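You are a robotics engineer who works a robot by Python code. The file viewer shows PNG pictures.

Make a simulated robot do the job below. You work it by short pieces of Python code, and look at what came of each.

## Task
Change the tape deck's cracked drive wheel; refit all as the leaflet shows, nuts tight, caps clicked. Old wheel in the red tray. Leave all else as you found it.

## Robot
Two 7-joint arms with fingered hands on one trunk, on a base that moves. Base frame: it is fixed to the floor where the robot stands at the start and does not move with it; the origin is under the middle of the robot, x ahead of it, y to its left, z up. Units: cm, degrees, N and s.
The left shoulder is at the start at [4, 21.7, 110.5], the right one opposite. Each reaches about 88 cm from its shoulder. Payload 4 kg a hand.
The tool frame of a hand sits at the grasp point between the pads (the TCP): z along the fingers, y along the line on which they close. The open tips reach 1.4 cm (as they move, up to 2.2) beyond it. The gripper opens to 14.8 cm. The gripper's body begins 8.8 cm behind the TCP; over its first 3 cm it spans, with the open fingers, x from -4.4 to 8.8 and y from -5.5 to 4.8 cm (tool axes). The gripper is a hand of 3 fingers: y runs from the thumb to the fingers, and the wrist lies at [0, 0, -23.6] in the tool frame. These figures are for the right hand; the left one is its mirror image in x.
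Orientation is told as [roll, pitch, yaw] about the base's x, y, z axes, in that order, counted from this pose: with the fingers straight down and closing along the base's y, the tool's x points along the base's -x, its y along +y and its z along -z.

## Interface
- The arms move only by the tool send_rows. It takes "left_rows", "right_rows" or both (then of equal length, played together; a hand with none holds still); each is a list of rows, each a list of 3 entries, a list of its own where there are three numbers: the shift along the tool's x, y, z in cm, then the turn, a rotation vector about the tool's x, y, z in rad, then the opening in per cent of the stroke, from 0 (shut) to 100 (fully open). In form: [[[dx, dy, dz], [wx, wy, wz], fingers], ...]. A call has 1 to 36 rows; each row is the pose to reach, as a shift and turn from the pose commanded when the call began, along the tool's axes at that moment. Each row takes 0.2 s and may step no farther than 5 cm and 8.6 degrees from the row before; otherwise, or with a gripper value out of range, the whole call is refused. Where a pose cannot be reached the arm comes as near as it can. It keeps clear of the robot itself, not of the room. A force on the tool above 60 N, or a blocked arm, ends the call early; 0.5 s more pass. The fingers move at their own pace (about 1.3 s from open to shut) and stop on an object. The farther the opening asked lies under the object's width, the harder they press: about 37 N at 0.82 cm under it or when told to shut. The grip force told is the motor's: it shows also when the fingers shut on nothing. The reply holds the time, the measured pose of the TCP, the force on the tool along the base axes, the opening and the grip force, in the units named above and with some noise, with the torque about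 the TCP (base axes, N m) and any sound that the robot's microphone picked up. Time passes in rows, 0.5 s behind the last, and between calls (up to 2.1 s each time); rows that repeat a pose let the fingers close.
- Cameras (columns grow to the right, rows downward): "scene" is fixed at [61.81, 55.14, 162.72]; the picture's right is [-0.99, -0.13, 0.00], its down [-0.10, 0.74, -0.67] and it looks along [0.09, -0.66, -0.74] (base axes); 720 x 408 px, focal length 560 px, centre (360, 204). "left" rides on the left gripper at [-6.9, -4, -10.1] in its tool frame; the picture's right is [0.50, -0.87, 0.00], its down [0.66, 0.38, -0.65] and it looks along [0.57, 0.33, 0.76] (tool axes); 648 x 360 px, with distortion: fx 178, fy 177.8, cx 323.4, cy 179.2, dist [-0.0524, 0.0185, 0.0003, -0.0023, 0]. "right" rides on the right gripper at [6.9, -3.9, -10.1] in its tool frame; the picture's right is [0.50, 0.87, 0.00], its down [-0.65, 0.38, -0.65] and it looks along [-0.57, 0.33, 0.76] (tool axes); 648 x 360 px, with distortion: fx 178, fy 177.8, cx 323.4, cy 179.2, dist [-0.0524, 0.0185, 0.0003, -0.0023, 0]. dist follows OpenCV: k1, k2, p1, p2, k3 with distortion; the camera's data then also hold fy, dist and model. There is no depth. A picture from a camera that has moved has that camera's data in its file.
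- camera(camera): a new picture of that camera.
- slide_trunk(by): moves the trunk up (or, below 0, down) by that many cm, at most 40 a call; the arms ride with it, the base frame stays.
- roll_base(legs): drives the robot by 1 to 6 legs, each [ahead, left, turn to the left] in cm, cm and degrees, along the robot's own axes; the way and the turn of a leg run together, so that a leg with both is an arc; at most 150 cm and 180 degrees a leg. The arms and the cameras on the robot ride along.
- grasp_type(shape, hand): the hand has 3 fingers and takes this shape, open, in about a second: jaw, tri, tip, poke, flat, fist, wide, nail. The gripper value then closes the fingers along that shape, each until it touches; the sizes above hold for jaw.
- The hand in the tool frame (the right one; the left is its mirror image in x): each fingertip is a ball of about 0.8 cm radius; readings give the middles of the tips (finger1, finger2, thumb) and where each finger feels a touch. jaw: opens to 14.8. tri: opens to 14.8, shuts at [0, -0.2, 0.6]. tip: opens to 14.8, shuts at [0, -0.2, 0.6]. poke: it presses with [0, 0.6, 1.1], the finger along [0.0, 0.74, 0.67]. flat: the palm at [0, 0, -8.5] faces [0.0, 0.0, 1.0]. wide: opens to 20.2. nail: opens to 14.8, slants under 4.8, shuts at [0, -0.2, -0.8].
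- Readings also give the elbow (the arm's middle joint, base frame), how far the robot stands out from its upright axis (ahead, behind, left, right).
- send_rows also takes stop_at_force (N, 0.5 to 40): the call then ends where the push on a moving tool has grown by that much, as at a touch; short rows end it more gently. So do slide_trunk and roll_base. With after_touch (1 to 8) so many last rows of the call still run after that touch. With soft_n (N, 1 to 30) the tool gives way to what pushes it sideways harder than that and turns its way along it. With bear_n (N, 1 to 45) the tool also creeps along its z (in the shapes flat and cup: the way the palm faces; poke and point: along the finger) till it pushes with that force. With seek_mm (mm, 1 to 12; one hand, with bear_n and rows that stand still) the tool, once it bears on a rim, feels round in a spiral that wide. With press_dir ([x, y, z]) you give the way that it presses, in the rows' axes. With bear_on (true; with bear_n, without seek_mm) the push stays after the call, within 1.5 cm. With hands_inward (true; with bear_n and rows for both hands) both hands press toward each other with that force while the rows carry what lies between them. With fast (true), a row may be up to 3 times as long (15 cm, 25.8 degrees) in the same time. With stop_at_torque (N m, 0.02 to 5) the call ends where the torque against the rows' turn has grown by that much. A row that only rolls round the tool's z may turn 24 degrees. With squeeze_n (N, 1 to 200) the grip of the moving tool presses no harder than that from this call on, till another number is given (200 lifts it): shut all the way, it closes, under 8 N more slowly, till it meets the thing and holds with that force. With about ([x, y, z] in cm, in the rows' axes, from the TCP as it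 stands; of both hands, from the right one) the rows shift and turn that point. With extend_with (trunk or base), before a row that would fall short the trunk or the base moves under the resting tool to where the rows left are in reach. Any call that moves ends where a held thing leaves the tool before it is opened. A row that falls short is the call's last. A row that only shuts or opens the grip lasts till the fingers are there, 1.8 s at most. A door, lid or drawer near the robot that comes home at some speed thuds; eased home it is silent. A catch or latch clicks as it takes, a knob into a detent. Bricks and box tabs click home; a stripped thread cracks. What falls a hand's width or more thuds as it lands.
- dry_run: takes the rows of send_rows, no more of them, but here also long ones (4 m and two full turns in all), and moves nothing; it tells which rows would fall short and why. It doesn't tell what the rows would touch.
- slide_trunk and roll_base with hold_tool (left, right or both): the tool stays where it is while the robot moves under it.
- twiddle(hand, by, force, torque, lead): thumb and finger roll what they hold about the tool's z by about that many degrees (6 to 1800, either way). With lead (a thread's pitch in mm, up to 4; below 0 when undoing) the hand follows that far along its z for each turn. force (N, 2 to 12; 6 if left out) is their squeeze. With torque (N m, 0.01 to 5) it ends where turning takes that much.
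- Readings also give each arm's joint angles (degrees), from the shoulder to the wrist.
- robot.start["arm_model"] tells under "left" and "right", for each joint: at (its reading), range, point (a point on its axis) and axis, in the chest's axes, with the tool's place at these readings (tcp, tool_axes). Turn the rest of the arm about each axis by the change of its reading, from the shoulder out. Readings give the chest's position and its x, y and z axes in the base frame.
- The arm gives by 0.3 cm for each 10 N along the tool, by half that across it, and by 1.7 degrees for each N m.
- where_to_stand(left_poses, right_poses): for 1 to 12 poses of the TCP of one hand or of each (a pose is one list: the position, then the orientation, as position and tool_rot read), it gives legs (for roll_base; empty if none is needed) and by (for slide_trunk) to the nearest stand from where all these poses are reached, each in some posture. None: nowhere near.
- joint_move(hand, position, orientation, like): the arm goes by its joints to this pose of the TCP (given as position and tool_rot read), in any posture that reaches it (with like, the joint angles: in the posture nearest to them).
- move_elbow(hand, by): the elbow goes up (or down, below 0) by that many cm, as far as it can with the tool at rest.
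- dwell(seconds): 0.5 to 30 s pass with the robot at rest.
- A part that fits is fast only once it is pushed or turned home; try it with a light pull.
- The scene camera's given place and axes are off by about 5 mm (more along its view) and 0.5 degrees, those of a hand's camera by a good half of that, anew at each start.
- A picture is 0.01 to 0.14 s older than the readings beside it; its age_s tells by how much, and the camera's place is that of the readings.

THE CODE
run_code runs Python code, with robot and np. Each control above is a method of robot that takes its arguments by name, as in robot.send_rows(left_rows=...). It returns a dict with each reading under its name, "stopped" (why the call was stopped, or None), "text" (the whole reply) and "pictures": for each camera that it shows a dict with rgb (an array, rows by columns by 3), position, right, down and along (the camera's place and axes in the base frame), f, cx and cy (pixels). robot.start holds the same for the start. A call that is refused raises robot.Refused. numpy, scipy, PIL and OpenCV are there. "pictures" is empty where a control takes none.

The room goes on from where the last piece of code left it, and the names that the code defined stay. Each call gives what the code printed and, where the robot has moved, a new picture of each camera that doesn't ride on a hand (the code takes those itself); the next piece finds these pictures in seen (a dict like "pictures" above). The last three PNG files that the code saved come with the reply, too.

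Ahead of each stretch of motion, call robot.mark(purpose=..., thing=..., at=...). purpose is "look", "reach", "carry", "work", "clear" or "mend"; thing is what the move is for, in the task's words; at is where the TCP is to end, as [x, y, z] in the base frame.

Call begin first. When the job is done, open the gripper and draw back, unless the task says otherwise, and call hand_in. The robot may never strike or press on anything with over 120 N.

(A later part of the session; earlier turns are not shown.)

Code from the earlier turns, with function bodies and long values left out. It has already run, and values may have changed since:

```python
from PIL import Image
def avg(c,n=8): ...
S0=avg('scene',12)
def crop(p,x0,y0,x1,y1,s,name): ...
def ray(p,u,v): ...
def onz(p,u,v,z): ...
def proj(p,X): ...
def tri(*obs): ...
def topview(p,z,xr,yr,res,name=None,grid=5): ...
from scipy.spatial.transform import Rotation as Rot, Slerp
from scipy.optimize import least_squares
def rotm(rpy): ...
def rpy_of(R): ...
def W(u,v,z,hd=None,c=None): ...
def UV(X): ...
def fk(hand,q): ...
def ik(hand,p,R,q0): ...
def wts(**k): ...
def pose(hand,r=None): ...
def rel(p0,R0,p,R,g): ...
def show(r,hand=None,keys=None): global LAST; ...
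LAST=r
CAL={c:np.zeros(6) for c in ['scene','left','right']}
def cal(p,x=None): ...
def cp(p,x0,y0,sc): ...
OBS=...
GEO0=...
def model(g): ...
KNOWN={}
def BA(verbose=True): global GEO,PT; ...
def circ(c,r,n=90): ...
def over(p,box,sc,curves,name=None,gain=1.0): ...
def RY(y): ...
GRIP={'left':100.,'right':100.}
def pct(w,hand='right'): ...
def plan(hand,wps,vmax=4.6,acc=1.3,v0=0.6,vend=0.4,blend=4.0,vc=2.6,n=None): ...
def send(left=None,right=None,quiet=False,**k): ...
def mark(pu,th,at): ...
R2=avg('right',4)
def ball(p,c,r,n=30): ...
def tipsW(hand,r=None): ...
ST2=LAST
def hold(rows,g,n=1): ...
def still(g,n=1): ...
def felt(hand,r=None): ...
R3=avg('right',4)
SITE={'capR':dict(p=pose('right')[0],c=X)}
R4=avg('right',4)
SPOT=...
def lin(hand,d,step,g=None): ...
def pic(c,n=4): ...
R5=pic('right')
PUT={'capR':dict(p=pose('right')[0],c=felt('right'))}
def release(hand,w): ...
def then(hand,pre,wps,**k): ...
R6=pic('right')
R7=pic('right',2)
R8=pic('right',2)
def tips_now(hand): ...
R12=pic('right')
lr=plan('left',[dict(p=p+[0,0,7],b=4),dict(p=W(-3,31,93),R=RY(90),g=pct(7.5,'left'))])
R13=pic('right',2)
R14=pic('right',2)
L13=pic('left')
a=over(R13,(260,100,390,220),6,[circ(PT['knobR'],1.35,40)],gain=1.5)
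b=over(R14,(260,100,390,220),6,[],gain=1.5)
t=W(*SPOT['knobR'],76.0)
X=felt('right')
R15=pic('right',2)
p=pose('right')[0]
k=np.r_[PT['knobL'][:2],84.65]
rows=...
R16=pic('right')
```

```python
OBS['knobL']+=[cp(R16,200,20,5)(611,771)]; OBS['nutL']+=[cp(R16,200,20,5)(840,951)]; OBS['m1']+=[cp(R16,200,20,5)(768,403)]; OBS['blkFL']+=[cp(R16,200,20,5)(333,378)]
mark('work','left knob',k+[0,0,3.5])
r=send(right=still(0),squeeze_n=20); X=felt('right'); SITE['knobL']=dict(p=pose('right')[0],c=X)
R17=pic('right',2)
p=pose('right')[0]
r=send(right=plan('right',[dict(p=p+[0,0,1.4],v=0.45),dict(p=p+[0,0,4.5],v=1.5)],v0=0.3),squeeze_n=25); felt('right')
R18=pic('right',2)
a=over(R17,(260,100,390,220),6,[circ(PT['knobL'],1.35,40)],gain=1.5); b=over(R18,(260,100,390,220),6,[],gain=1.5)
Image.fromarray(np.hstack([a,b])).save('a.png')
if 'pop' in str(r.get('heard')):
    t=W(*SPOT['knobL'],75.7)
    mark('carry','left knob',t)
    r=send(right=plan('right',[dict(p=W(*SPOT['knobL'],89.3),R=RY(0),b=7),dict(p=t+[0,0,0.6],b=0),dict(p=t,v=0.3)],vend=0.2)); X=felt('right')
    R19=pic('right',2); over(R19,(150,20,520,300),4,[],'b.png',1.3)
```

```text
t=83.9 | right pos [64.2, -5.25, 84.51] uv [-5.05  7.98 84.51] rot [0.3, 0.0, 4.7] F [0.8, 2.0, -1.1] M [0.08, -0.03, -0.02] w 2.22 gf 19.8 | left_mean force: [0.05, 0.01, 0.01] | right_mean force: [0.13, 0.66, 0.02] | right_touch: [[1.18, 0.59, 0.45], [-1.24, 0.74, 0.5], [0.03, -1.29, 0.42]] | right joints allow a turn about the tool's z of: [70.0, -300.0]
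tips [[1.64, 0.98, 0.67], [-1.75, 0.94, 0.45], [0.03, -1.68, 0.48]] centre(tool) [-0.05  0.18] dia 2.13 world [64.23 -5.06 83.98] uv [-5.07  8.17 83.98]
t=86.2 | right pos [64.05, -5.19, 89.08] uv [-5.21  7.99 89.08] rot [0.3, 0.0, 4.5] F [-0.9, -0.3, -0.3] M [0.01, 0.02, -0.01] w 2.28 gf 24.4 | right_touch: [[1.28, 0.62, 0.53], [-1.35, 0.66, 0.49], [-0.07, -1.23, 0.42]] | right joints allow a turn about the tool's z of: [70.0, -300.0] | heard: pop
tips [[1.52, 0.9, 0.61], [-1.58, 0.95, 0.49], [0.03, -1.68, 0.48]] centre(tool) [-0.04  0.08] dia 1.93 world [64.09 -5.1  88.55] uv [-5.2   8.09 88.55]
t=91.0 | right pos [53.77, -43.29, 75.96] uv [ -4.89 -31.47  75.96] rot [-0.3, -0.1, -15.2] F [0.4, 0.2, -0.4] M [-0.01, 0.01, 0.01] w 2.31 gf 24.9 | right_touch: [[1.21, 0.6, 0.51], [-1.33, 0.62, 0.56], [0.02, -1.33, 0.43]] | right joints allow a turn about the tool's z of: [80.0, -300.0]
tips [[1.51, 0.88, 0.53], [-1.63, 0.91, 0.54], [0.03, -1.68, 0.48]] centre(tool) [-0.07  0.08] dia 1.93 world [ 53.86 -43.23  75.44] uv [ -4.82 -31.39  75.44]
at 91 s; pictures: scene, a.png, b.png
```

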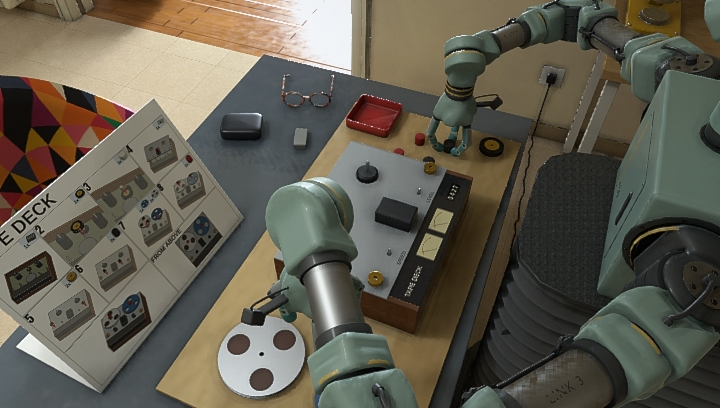

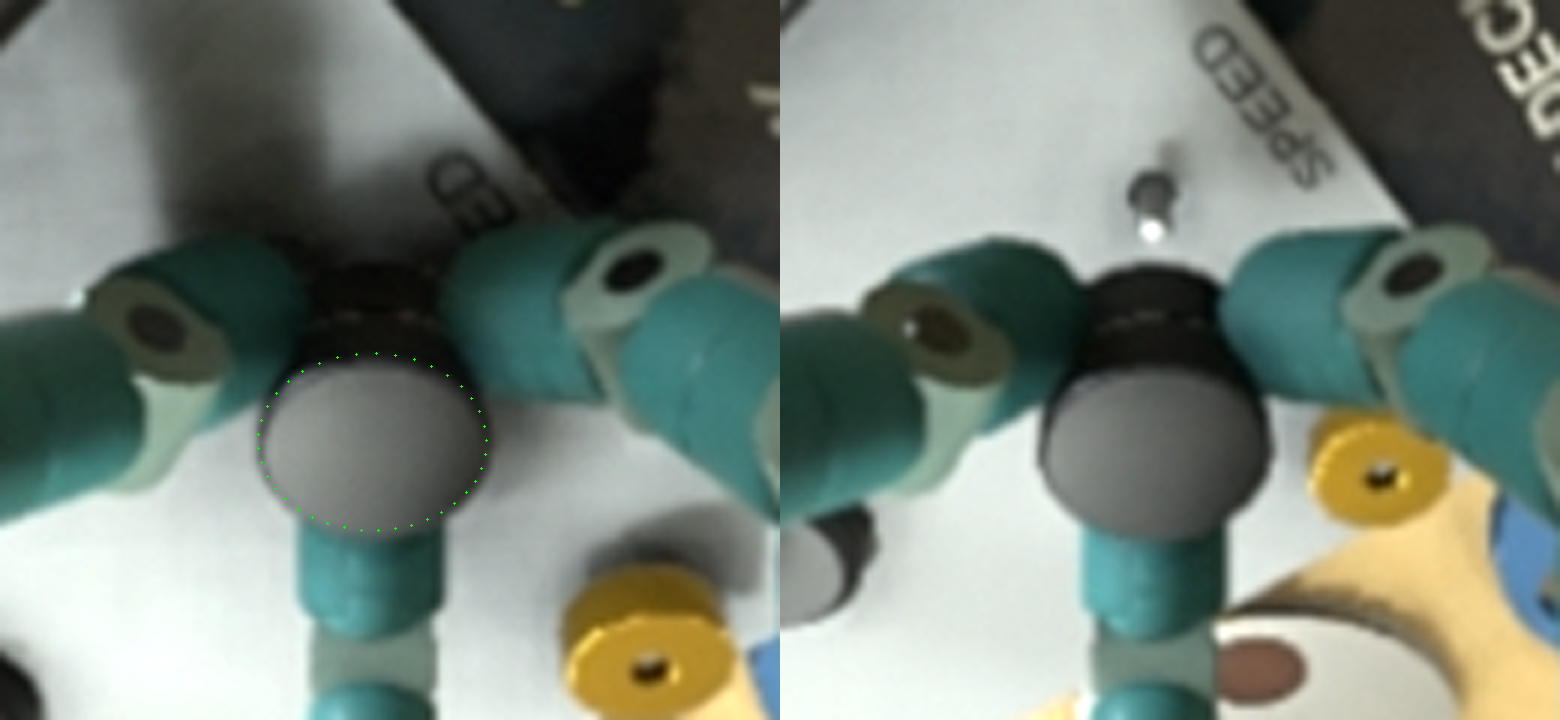

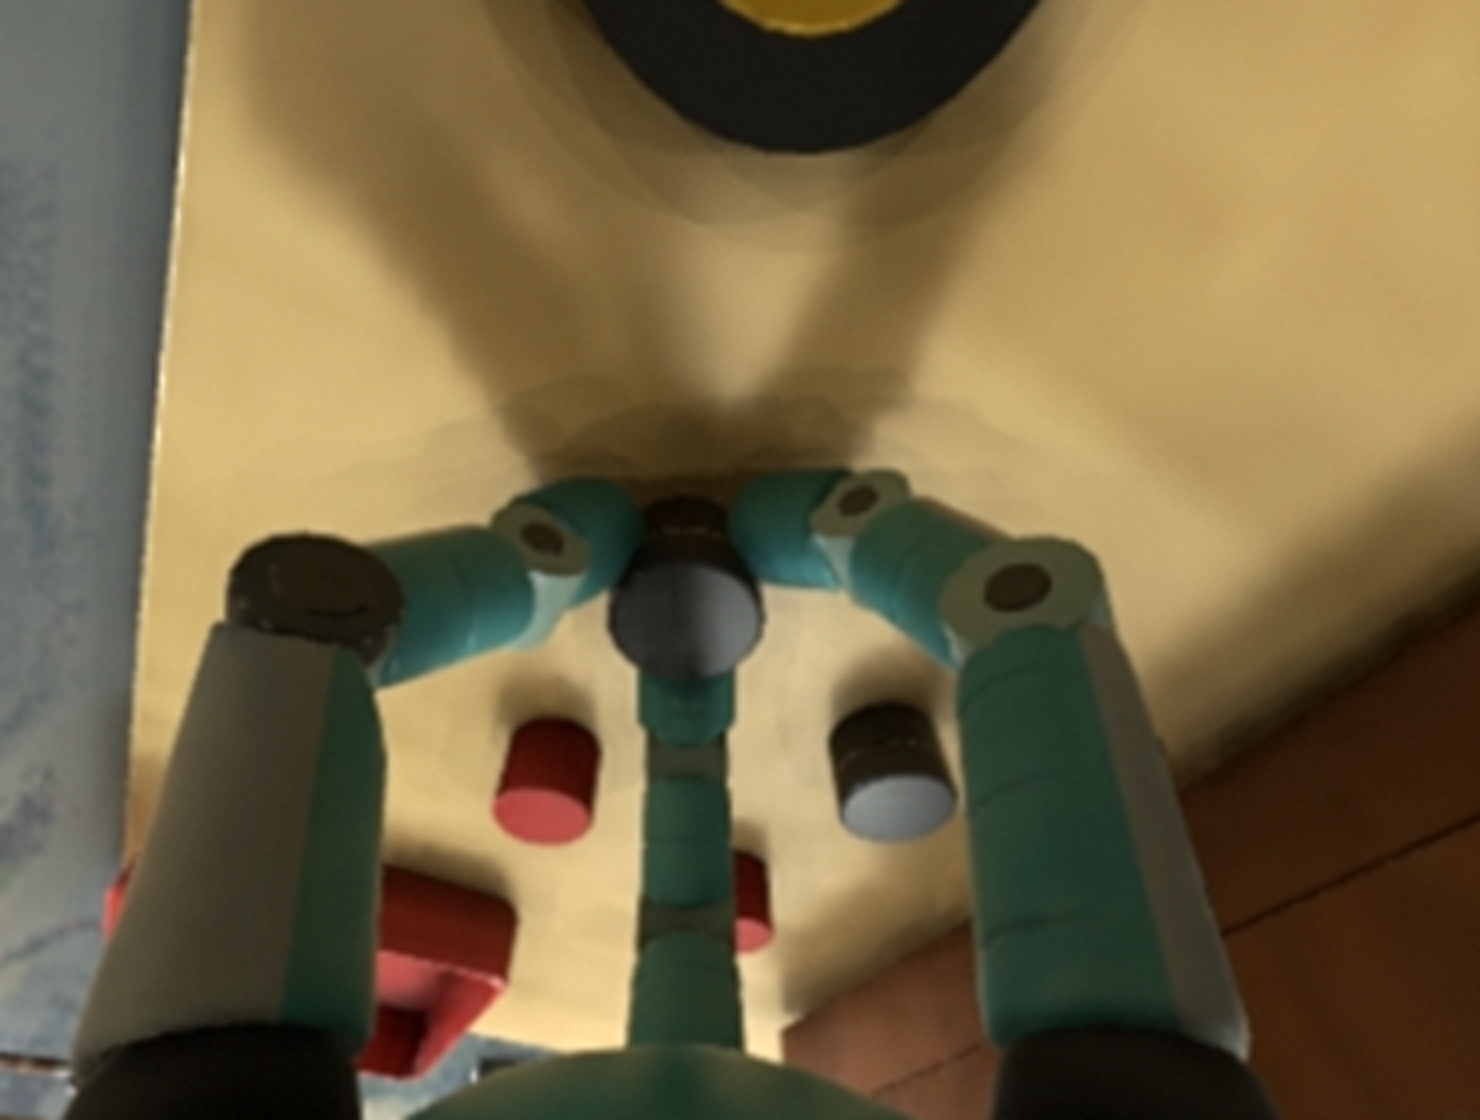

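```python
BA(False); HD=GEO['hd']; C0=np.array([GEO['cx'],GEO['cy']]); g=GEO
mark('carry','left knob',pose('right')[0]-[0,0,.3])
r=send(right=hold(lin('right',[0,0,-0.3],0.15),pct(4.1)))
PUT['knobL']=dict(p=pose('right')[0],c=X)
p=pose('right')[0]
k=np.r_[PT['nutR'][:2],84.35]
mark('reach','right nut',k)
rows=plan('right',[dict(p=np.r_[p[:2],89],b=6),dict(p=np.r_[k[:2],89],R=RY(0),b=3),dict(p=k+[0,0,1.8],b=0),dict(p=k,v=0.9)])
r=send(right=rows)
R20=pic('right'); over(R20,(200,20,450,260),5,[circ(PT['nutR'],1.35,40),circ(PT['nutR']-[0,0,1.5],1.35,20)],'a.png',1.2);
```

```text
t=93.0 | right pos [53.75, -43.41, 75.65] uv [ -4.89 -31.61  75.65] rot [-0.3, -0.1, -15.2] F [0.7, -0.1, 0.4] M [-0.02, 0.0, -0.01] w 3.66 gf 0.1 | right_touch: [[1.24, 0.67, -0.06], [-1.11, 0.5, 0.11], [-0.05, -1.52, 0.26]] | right joints allow a turn about the tool's z of: [80.0, -300.0]
t=96.4 | right pos [58.31, -26.99, 84.49] uv [ -4.91 -14.57  84.49] rot [0.2, 0.0, -15.6] F [0.2, -0.4, 3.6] M [0.03, -0.07, 0.03] w 4.14 gf 0.1 | right_touch: [[2.35, 1.29, 1.54], [-2.4, 1.32, 1.47], None] | right joints allow a turn about the tool's z of: [60.0, -320.0]
at 96 s; pictures: scene, a.png
```

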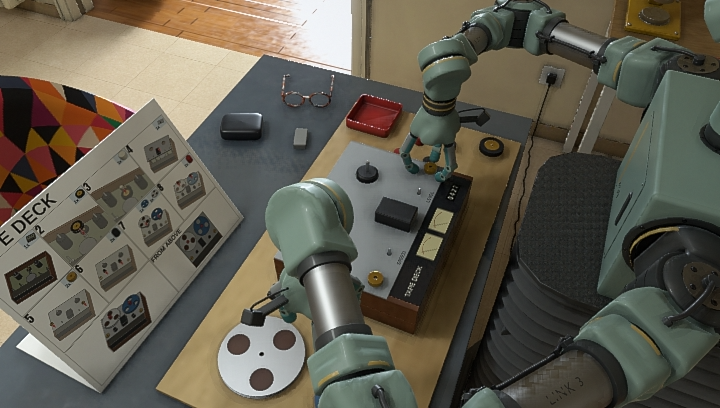

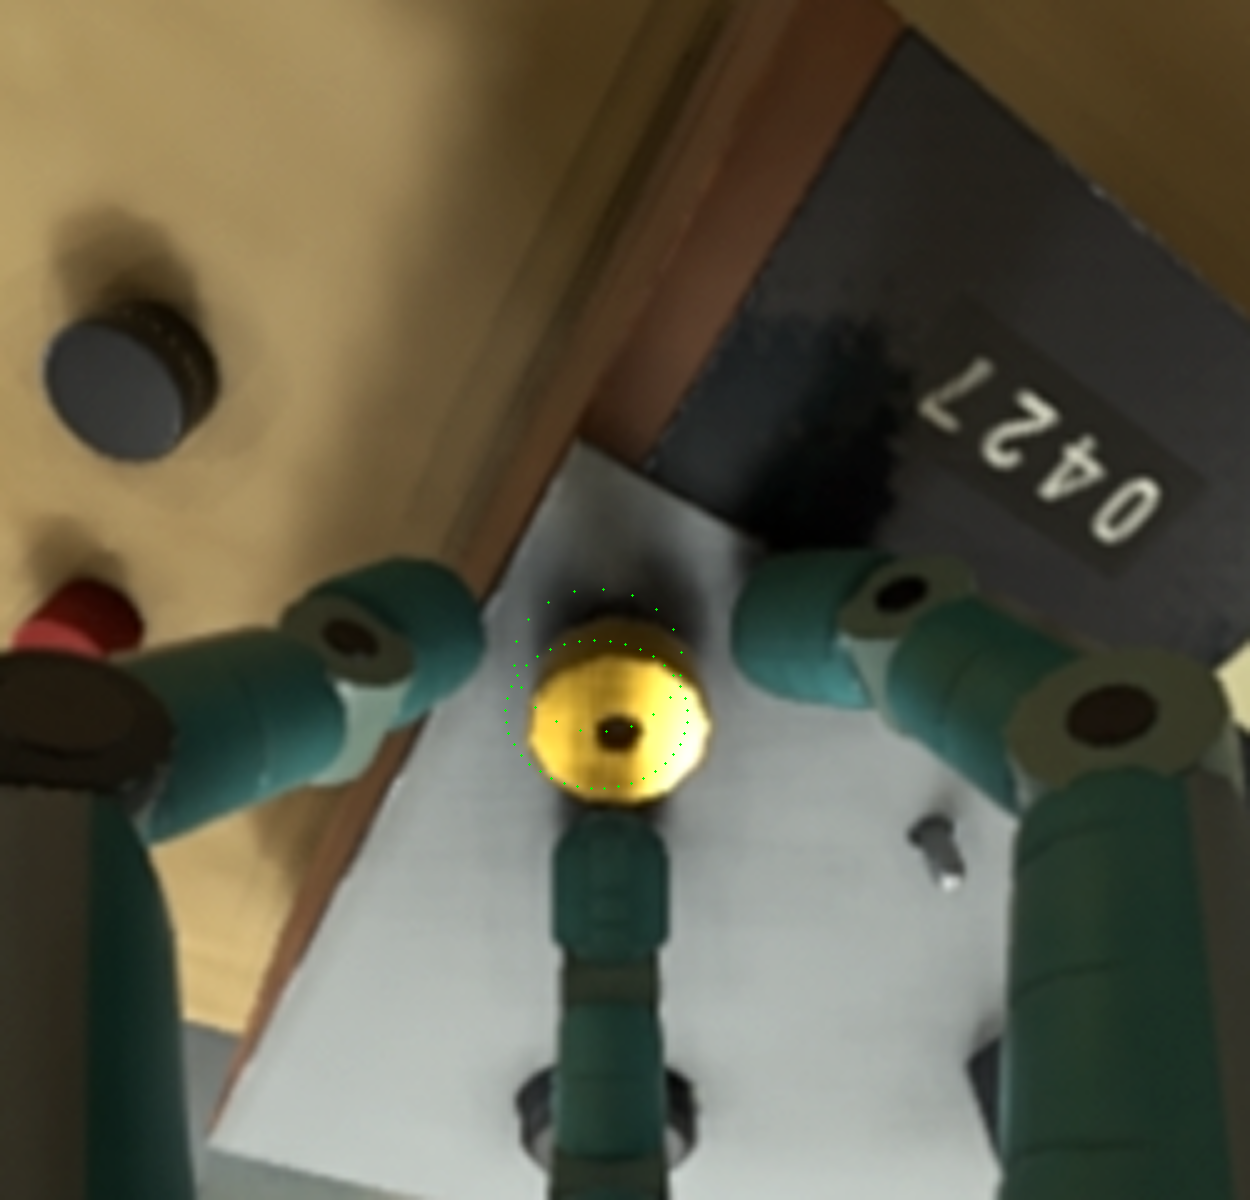

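```python
ps=[robot.camera(camera='right')['pictures']['right'] for i in range(10)]
A=np.array([p['position'] for p in ps]); print(A.mean(0).round(3),A.std(0).round(3),R20['position'])
A=np.array([p['along'] for p in ps]); print(A.mean(0).round(4),A.std(0).round(4),R20['along'])
p,R=pose('right'); print(p+R@np.array([6.9,-3.9,-10.1]))
for nm,P_,st in [('R20',R20,LAST),('R2',R2,ST2)]:
    p,R=pose('right',st); print(nm,(R.T@(P_['position']-p)).round(2),(R.T@P_['along']).round(4),(R.T@P_['right']).round(4))
S2=pic('scene',6)
cs=[PT[k][None] for k in ['plateBL','plateFL','plateBR','plateFR','FLbot','FLtop','FRtop','nutL']]
a=over(S0,(260,120,490,345),4,cs,gain=1.3);b=over(S2,(260,120,490,345),4,cs,gain=1.3); Image.fromarray(np.hstack([a,b])).save('a.png')
```

```text
[ 50.58 -28.77  94.75] [0. 0. 0.] [ 50.58 -28.77  94.75]
[ 0.6353  0.1638 -0.7547] [0. 0. 0.] [ 0.6353  0.1638 -0.7547]
[ 50.60591645 -28.92472122  94.57632493]
R20 [  6.97  -3.76 -10.27] [-0.5678  0.326   0.7558] [ 4.976e-01  8.674e-01 -2.000e-04]
R2 [  6.93  -3.95 -10.01] [-0.566   0.3258  0.7573] [4.991e-01 8.666e-01 2.000e-04]
at 96 s; pictures: a.png
```

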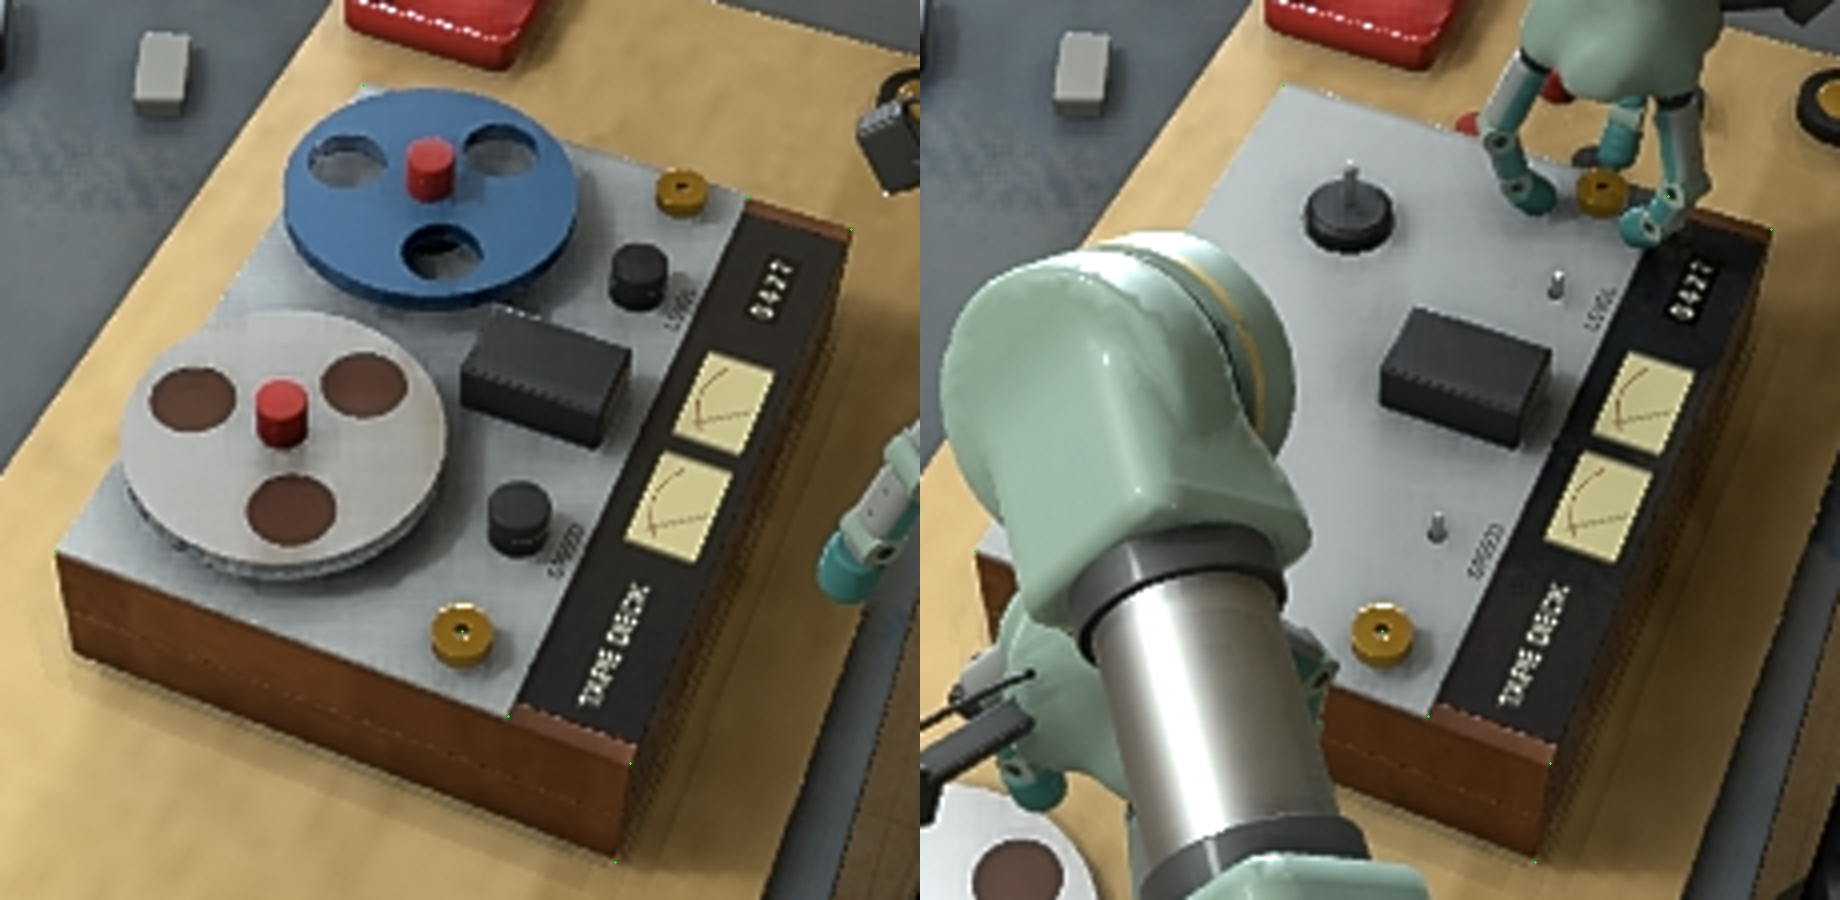

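```python
T=tips_now('right'); print(T.mean(0), np.array(tipsW('right')).mean(0), LAST['right_fingertips'])
print({k:v for k,v in seen['scene'].items() if k!='rgb'})
r=robot.dry_run(right_rows=still(GRIP['right'])); print(r.keys())
L14=pic('left'); p,R=pose('left'); print((R.T@(L14['position']-p)).round(2), L13['position'],L14['position'])
for nm,P_ in [('R3',R3),('R4',R4),('R5',R5),('R6',R6),('R7',R7),('R8',R8),('R12',R12),('R13',R13),('R14',R14),('R15',R15),('R16',R16),('R17',R17),('R18',R18),('R19',R19),('R20',R20)]:
    A=np.stack([P_['right'],P_['down'],P_['along']],1); Rt=A@np.linalg.inv(np.array([[.4991,.8666,0],[-.6548,.3771,.655],[-.5676,.3269,.7556]]).T) if False else None
    Bt=np.array([[0.5,0.866,0],[-0.6547,0.378,0.6547],[-0.567,0.3273,0.756]]); Bt[1]=np.cross(Bt[2],Bt[0])
    Rt=A@Bt; print(nm,(P_['position']-Rt@np.array([6.9,-3.9,-10.1])).round(2),rpy_of(Rt).round(1))
```

```text
world [[56.3, -25.0, 83.8], [61.1, -26.4, 83.8], [57.5, -29.8, 83.8]] tool [[2.47, 1.37, 0.69], [-2.53, 1.32, 0.69], [0.02, -2.93, 0.68]]
[ 58.3        -27.06666667  83.8       ] [ 58.29438609 -26.95915586  83.86675191] [[2.51, 1.51, 0.63], [-2.47, 1.43, 0.64], [0.03, -2.87, 0.6]]
{'position': array([ 61.81,  55.14, 162.72]), 'right': array([-0.9914, -0.1311,  0.    ]), 'down': array([-0.0974,  0.7365, -0.6694]), 'along': array([ 0.0877, -0.6637, -0.7429]), 'f': 560.5, 'cx': 360.0, 'cy': 204.0, 'age_s': 0.134}
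dict_keys(['stopped', 'text', 'every row is in reach', 'right fingertips at the last pose, as now bent (base frame)', 'pictures'])
[ -6.72  -4.02 -10.18] [ 78.01  21.93 103.21] [ 77.97  21.94 103.24]
R3 [ 70.48 -24.18  86.97] [  0.    0.1 -15.5]
R4 [ 70.46 -24.12  90.61] [ -0.    0.1 -15.4]
R5 [ 65.06 -39.34  75.88] [ -0.2   0.  -15.8]
R6 [75.08 -7.6  87.3 ] [  0.1  -0.  -15.3]
R7 [74.9  -7.68 87.11] [  0.    0.  -15.2]
R8 [74.96 -7.79 90.47] [  0.1   0.  -15.3]
R12 [ 59.98 -20.84  84.63] [  0.   -0.1 -15.7]
R13 [ 60.01 -20.9   84.5 ] [ -0.   -0.  -15.6]
R14 [ 60.1  -20.71  88.18] [  0.   -0.1 -15.8]
R15 [ 58.32 -37.25  75.62] [  0.1   0.1 -15.7]
R16 [64.26 -5.35 84.65] [0.1 0.  4.6]
R17 [64.16 -5.21 84.61] [0.2 0.1 4.6]
R18 [64.19 -5.17 89.21] [0.2 0.  4.6]
R19 [ 53.72 -43.53  75.92] [ -0.4  -0.  -15.3]
R20 [ 58.29 -26.85  84.66] [  0.2  -0.  -15.8]
at 96 s; pictures: scene
```

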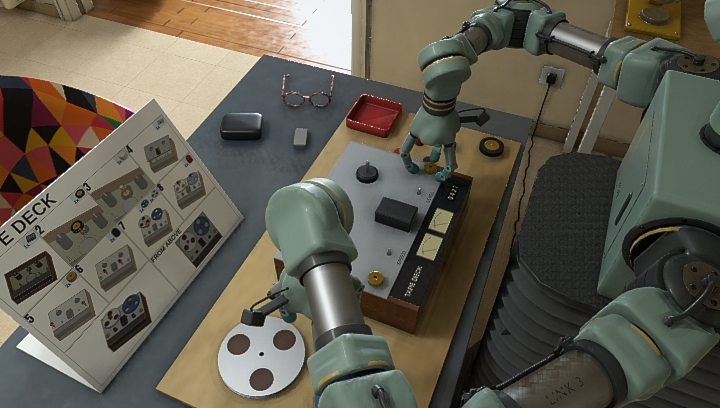

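```python
EST={'right':dict(p=np.array([58.30,-27.05,84.42]),R=rotm([0.1,0,-15.65]),var=np.full(3,.04**2)),
     'left':dict(p=np.array([72.25,16.45,93.06]),R=rotm([-0.1,0.3,74.6]),var=np.full(3,.08**2))}
def meas(hand,r=None):
    r=r or LAST; return np.array(r[hand+'_position'],float),rotm(r[hand+'_tool_rot'])
def pose(hand,r=None):
    if r is not None: return meas(hand,r)
    return EST[hand]['p'].copy(),EST[hand]['R'].copy()
def fuse(hand,r,sig=0.1):
    e=EST[hand]; pm,Rm=meas(hand,r); K=e['var']/(e['var']+sig**2); d=pm-e['p']
    e['p']=e['p']+K*d; e['var']=e['var']*(1-K)
    if sig<0.15: e['R']=Rot.from_rotvec(0.25*Rot.from_matrix(Rm@e['R'].T).as_rotvec()).as_matrix()@e['R']
    return d
def send(left=None,right=None,loaded=False,**k):
    if left and right:
        n=max(len(left),len(right)); left=left+[left[-1]]*(n-len(left)); right=right+[right[-1]]*(n-len(right))
    a={}
    if left: a['left_rows']=left
    if right: a['right_rows']=right
    r=robot.send_rows(**a,**k)
    show(r,None if (left and right) else ('left' if left else 'right'))
    for h,rows in (('left',left),('right',right)):
        if not rows: continue
        GRIP[h]=rows[-1][2]; e=EST[h]; d=e['R']@np.array(rows[-1][0])
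        e['p']=e['p']+d; e['R']=e['R']@Rot.from_rotvec(rows[-1][1]).as_matrix(); e['var']=e['var']+0.012**2+(0.001*np.linalg.norm(d))**2
        if r.get('stopped') or 'bear_n' in k: e['var'][2]=9.
        if 'seek_mm' in k or 'soft_n' in k: e['var'][:]=9.
        F=np.array(r[h+'_wrist_force'])
        res=fuse(h,r,0.25 if (loaded or np.linalg.norm(F)>3) else 0.1)
        print('   est',h,e['p'].round(2),UV(e['p']),'rot',rpy_of(e['R']).round(2),'resid',res.round(2))
    return r
CAMT={'right':np.array([6.93,-3.9,-10.17]),'left':np.array([-6.9,-3.97,-10.13])}
def pic(c,n=3,useest=True):
    p=avg(c,n); p['cam']=c; p['sig']=0.08
    if c!='scene':
        tp,R=pose(c); p['tcp']=tp; p['R']=R; p['rawpos']=p['position'].copy()
        if useest and EST[c]['var'].max()<0.09**2:
            p['position']=0.25*p['position']+0.75*(tp+R@CAMT[c]); p['sig']=0.05
    return p
def cal(p,x=None,dp=None):
    x=CAL[p['cam']] if x is None else x
    dp=p.get('dp',np.zeros(6)) if dp is None else dp
    A=np.stack([p['right'],p['down'],p['along']],1).astype(float)
    u_,_,vt=np.linalg.svd(A); A=u_@vt
    q=dict(p); q['position']=np.array(p['position'])+A@x[:3]+dp[:3]
    B=A@Rot.from_rotvec(np.radians(x[3:]+dp[3:])).as_matrix()
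    q['right'],q['down'],q['along']=B.T
    return q
def BA(verbose=True):
    global GEO,PT,HD,C0,g
    gk=list(GEO0); free=[k for k in OBS if k not in model(GEO0)]
    pics={id(p):p for ob in OBS.values() for p,_,_ in ob if p['cam']!='scene'}; ids=list(pics)
    x0=np.r_[np.zeros(18),[GEO0[k] for k in gk],np.concatenate([PT[k] if k in PT else tri(*OBS[k])[0] for k in free]),np.zeros(6*len(ids))]
    n0=len(x0)-6*len(ids)
    def un(x):
        c={n:x[6*i:6*i+6] for i,n in enumerate(['scene','left','right'])}
        g=dict(zip(gk,x[18:18+len(gk)])); M=model(g)
        for i,k in enumerate(free): M[k]=x[18+len(gk)+3*i:][:3]
        return c,g,M,{k:x[n0+6*i:][:6] for i,k in enumerate(ids)}
    def f(x,lab=None):
        c,g,M,dp=un(x); res=[]; cache={}
        for k,ob in OBS.items():
            for p,u,v in ob:
                if id(p) not in cache: cache[id(p)]=cal(p,c[p['cam']],dp.get(id(p),np.zeros(6)))
                e=(proj(cache[id(p)],M[k])[0]-[u,v]); res+=list(e/0.5)
                if lab is not None and np.abs(e).max()>0.9: lab.append((k,p['cam'],e.round(1).tolist()))
        res+=list(c['scene']/[.4,.4,.7,.4,.4,.4])
        for n in ['left','right']: res+=list(c[n]/[.2,.2,.3,.25,.25,.25])
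        for k in ids: sg=pics[k].get('sig',0.08); res+=list(dp[k]/[sg,sg,sg,.1,.1,.1])
        for k in ['bFR','bBL','bFL']: res.append((M[k][2]-g['zb'])/.03)
        for k,(val,sg) in KNOWN.items():
            if k in g: res.append((g[k]-val)/sg)
            else: res+=list((M[k][:len(val)]-val)/sg)
        return np.array(res)
    o=least_squares(f,x0,loss='soft_l1',f_scale=2,max_nfev=15); c,GEO,PT,dp=un(o.x); CAL.update(c)
    for k in ids: pics[k]['dp']=dp[k]
    HD=GEO['hd']; C0=np.array([GEO['cx'],GEO['cy']]); g=GEO
    cov=np.sqrt(np.diag(np.linalg.pinv(o.jac.T@o.jac)))
    lab=[];f(o.x,lab)
    if verbose:
        print({k:v.round(2).tolist() for k,v in c.items()}); print({k:(round(float(v),2),round(float(cov[18+i]),2)) for i,(k,v) in enumerate(GEO.items())}); print('big',lab,'rms',np.sqrt(np.mean(o.fun**2)))
R20['position']=0.2*R20['position']+0.8*(pose('right')[0]+pose('right')[1]@CAMT['right']); R20['sig']=0.05
c20=cp(R20,200,20,5)
OBS['nutR']+=[c20(619,733)]; OBS['plateFR']+=[c20(581,441)]; OBS['plateBR']+=[c20(207,1145)]
KNOWN.update({'zb':(74.23,0.07),'zt':(82.95,0.08),'capR':(np.array([70.43,-24.16]),0.1),'capL':(np.array([75.1,-7.7]),0.1),'knobR':(np.array([59.98,-20.58]),0.12),'knobL':(np.array([64.21,-5.12]),0.12)})
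BA()
for k in ['nutR','nutL','knobR','knobL','capR','capL','wheel']: print(k,PT[k].round(2))
```

```text
{'scene': [-0.08, 0.22, -0.16, 0.15, 0.18, -0.24], 'left': [-0.15, 0.17, 0.2, -0.11, -0.36, -0.07], 'right': [0.08, 0.07, -0.03, 0.01, -0.13, 0.26]}
{'cx': (66.9, 0.06), 'cy': (-14.25, 0.05), 'hd': (-15.53, 0.1), 'zb': (74.32, 0.08), 'zt': (82.8, 0.08), 'zf': (82.49, 0.1), 'hw': (16.86, 0.04), 'hl': (13.46, 0.04), 'pf': (-7.98, 0.04), 'nu': (-5.01, 0.04), 'nv': (14.62, 0.04), 'nz': (84.23, 0.09), 'kv': (8.02, 0.03), 'kz': (85.08, 0.09), 'cu': (6.14, 0.05), 'cv': (8.55, 0.03), 'cz': (87.48, 0.1), 'b0': (0.09, 0.04), 'b1': (-6.5, 0.05), 'bv': (2.16, 0.02), 'bz': (85.63, 0.1)}
big [('nutL', 'left', [-0.2, 1.1]), ('FLtop', 'left', [-1.8, -1.3]), ('FLbot', 'scene', [0.3, 1.6]), ('FLbot', 'left', [-0.1, -1.8]), ('FRbot', 'right', [0.4, -1.2]), ('FRbot', 'right', [-0.8, -1.1]), ('plateBR', 'right', [-0.2, 1.0]), ('blkBR', 'left', [-0.9, -0.4]), ('bFL', 'left', [-0.1, 1.1])] rms 0.7953701167499184
nutR [ 58.16 -27.    84.23]
nutL [65.99  1.18 84.23]
knobR [ 59.93 -20.64  85.08]
knobL [64.22 -5.18 85.08]
capR [ 70.53 -24.13  87.48]
capL [75.11 -7.66 87.48]
wheel [ 44.11 -44.61  76.14]
at 96 s; pictures: none, as the robot has not moved
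```

```python
k=np.r_[PT['nutR'][:2],84.48]
mark('work','right nut',k+[0,0,1.2])
r=send(right=plan('right',[dict(p=k,R=RY(0),g=pct(3.4))]))
N0=pic('right')
r=robot.twiddle(hand='right',by=-360,force=10,lead=-2.5); show(r,'right'); print(r['text'].split('\n')[-6:]); felt('right')
N1=pic('right',useest=False)
a=over(N0,(260,100,390,220),6,[circ(PT['nutR'],1.35,40)]); b=over(N1,(260,100,390,220),6,[circ(PT['nutR'],1.35,40)])
Image.fromarray(np.hstack([a,b])).save('a.png')
S3=pic('scene',4); a=over(S2,(405,145,455,190),14,[],gain=1.4); b=over(S3,(405,145,455,190),14,[],gain=1.4); Image.fromarray(np.hstack([a,b])).save('b.png')
```

```text
t=97.3 | right pos [58.08, -27.03, 84.37] uv [ -5.08 -14.68  84.37] rot [0.1, 0.1, -15.8] F [-0.9, 1.3, 0.8] M [0.0, -0.04, -0.03] w 3.34 gf 4.9 | right_touch: [[1.09, 0.67, 0.3], [-1.03, 0.58, 0.29], [-0.02, -1.25, 0.29]] | right joints allow a turn about the tool's z of: [60.0, -320.0]
   est right [ 58.15 -27.    84.46] [ -5.02 -14.63  84.46] rot [  0.03   0.02 -15.6 ] resid [-0.08 -0.03 -0.11]
t=121.8 | right pos [58.17, -26.75, 84.65] uv [ -5.07 -14.38  84.65] rot [0.2, -0.2, 164.1] F [0.9, 0.3, -0.1] M [0.01, -0.02, -0.01] w 4.02 gf 0.1 | left_mean force: [-0.11, -0.04, -0.12] | right_mean force: [0.15, 0.0, -0.11] | fingers rolled: -360.0 | strokes: 3
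['robot x, y, heading: [20.72, -3.05, -15.3]', 'stands out: [52.5, 27.6, 58.6, 46.7]', 'chest position: [21.03, -2.86, 108.61]', 'chest axes: [[0.9641, -0.2656, -0.0043], [0.2656, 0.9641, -0.0008], [0.0044, -0.0004, 1.0]]', 'fingers rolled: -360.0', 'strokes: 3']
tips [[2.52, 1.41, 0.58], [-2.55, 1.53, 0.71], [0.03, -2.96, 0.7]] centre(tool) [-0.05 -0.02] dia 4.28 world [ 58.12 -26.72  83.99] uv [ -5.12 -14.36  83.99]
at 122 s; pictures: scene, a.png, b.png
```

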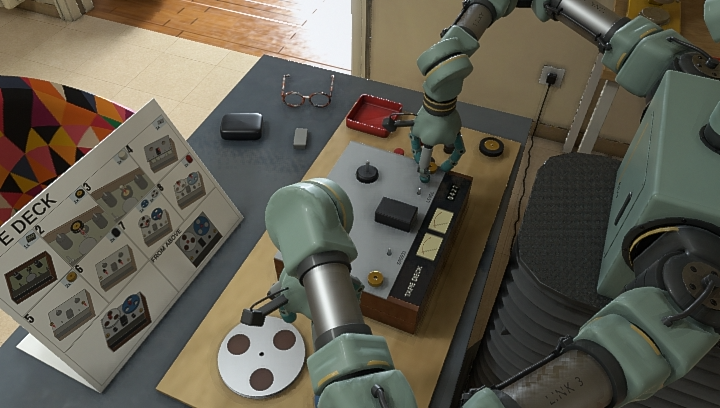

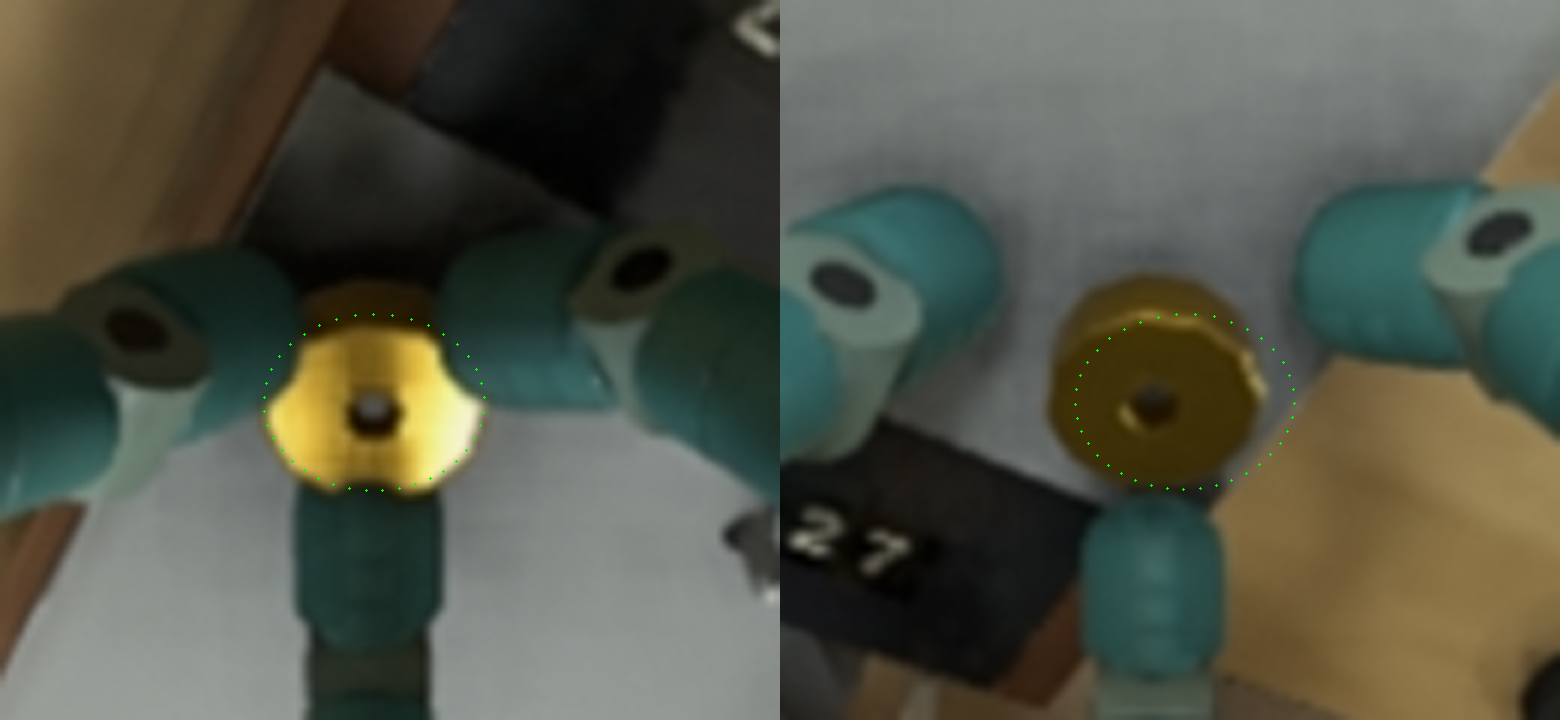

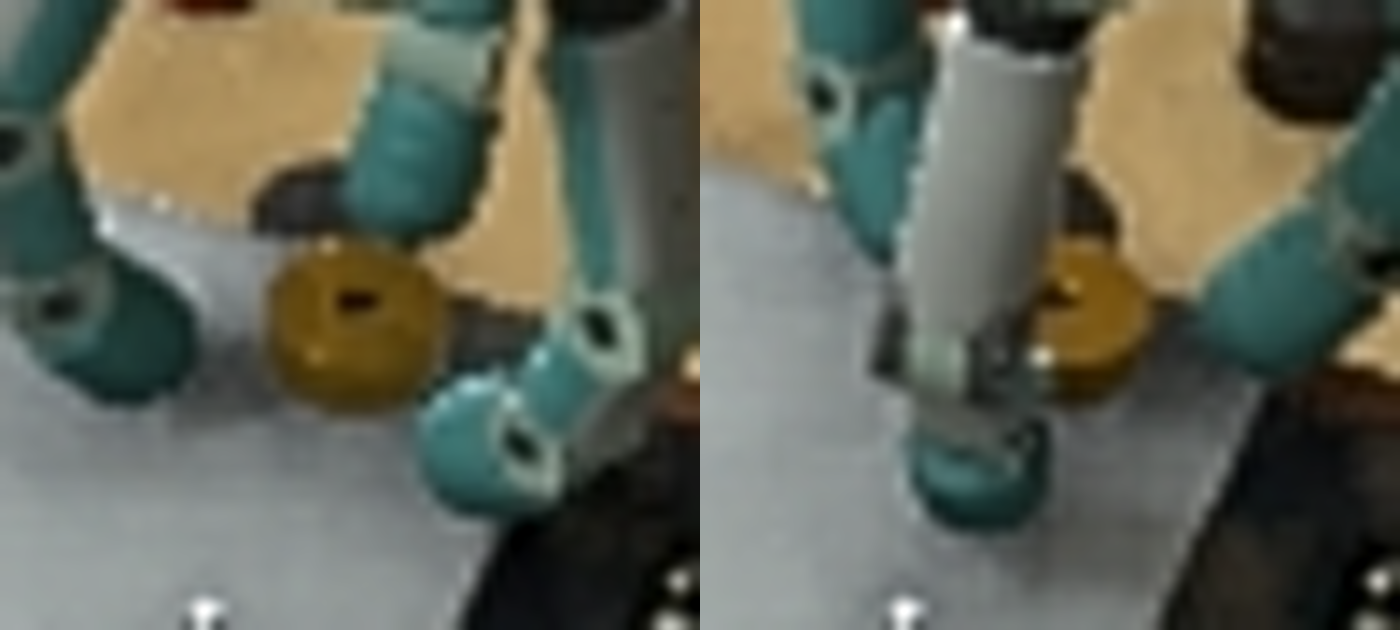

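```python
print(r['right_joint angles'],r['right_elbow'])
EST['right']['p']=np.array([58.15,-26.97,84.7]); EST['right']['R']=meas('right')[1]; EST['right']['var']=np.array([.05,.05,.07])**2
GRIP['right']=pct(4.1)
T=tips_now('right'); print(T.mean(0))
over(N1,(250,90,400,240),9,[circ(PT['nutR'],1.35,40),PT['plateFR'][None],PT['FRtop'][None]],'a.png',1.3)
over(N1,(130,0,520,300),4,[PT[k][None] for k in PT],'b.png',1.3)
over(N0,(130,0,520,300),4,[PT[k][None] for k in PT],'c.png',1.3);
```

```text
[100.0, 34.5, -103.7, 117.8, -115.0, 94.7, -35.9] [44.26, -50.83, 113.59]
world [[60.1, -29.0, 84.1], [55.3, -27.7, 84.1], [58.9, -24.2, 84.1]] tool [[2.43, 1.42, 0.6], [-2.54, 1.48, 0.61], [-0.04, -2.87, 0.59]]
[ 58.1        -26.96666667  84.1       ]
at 122 s; pictures: scene, a.png, b.png, c.png
```

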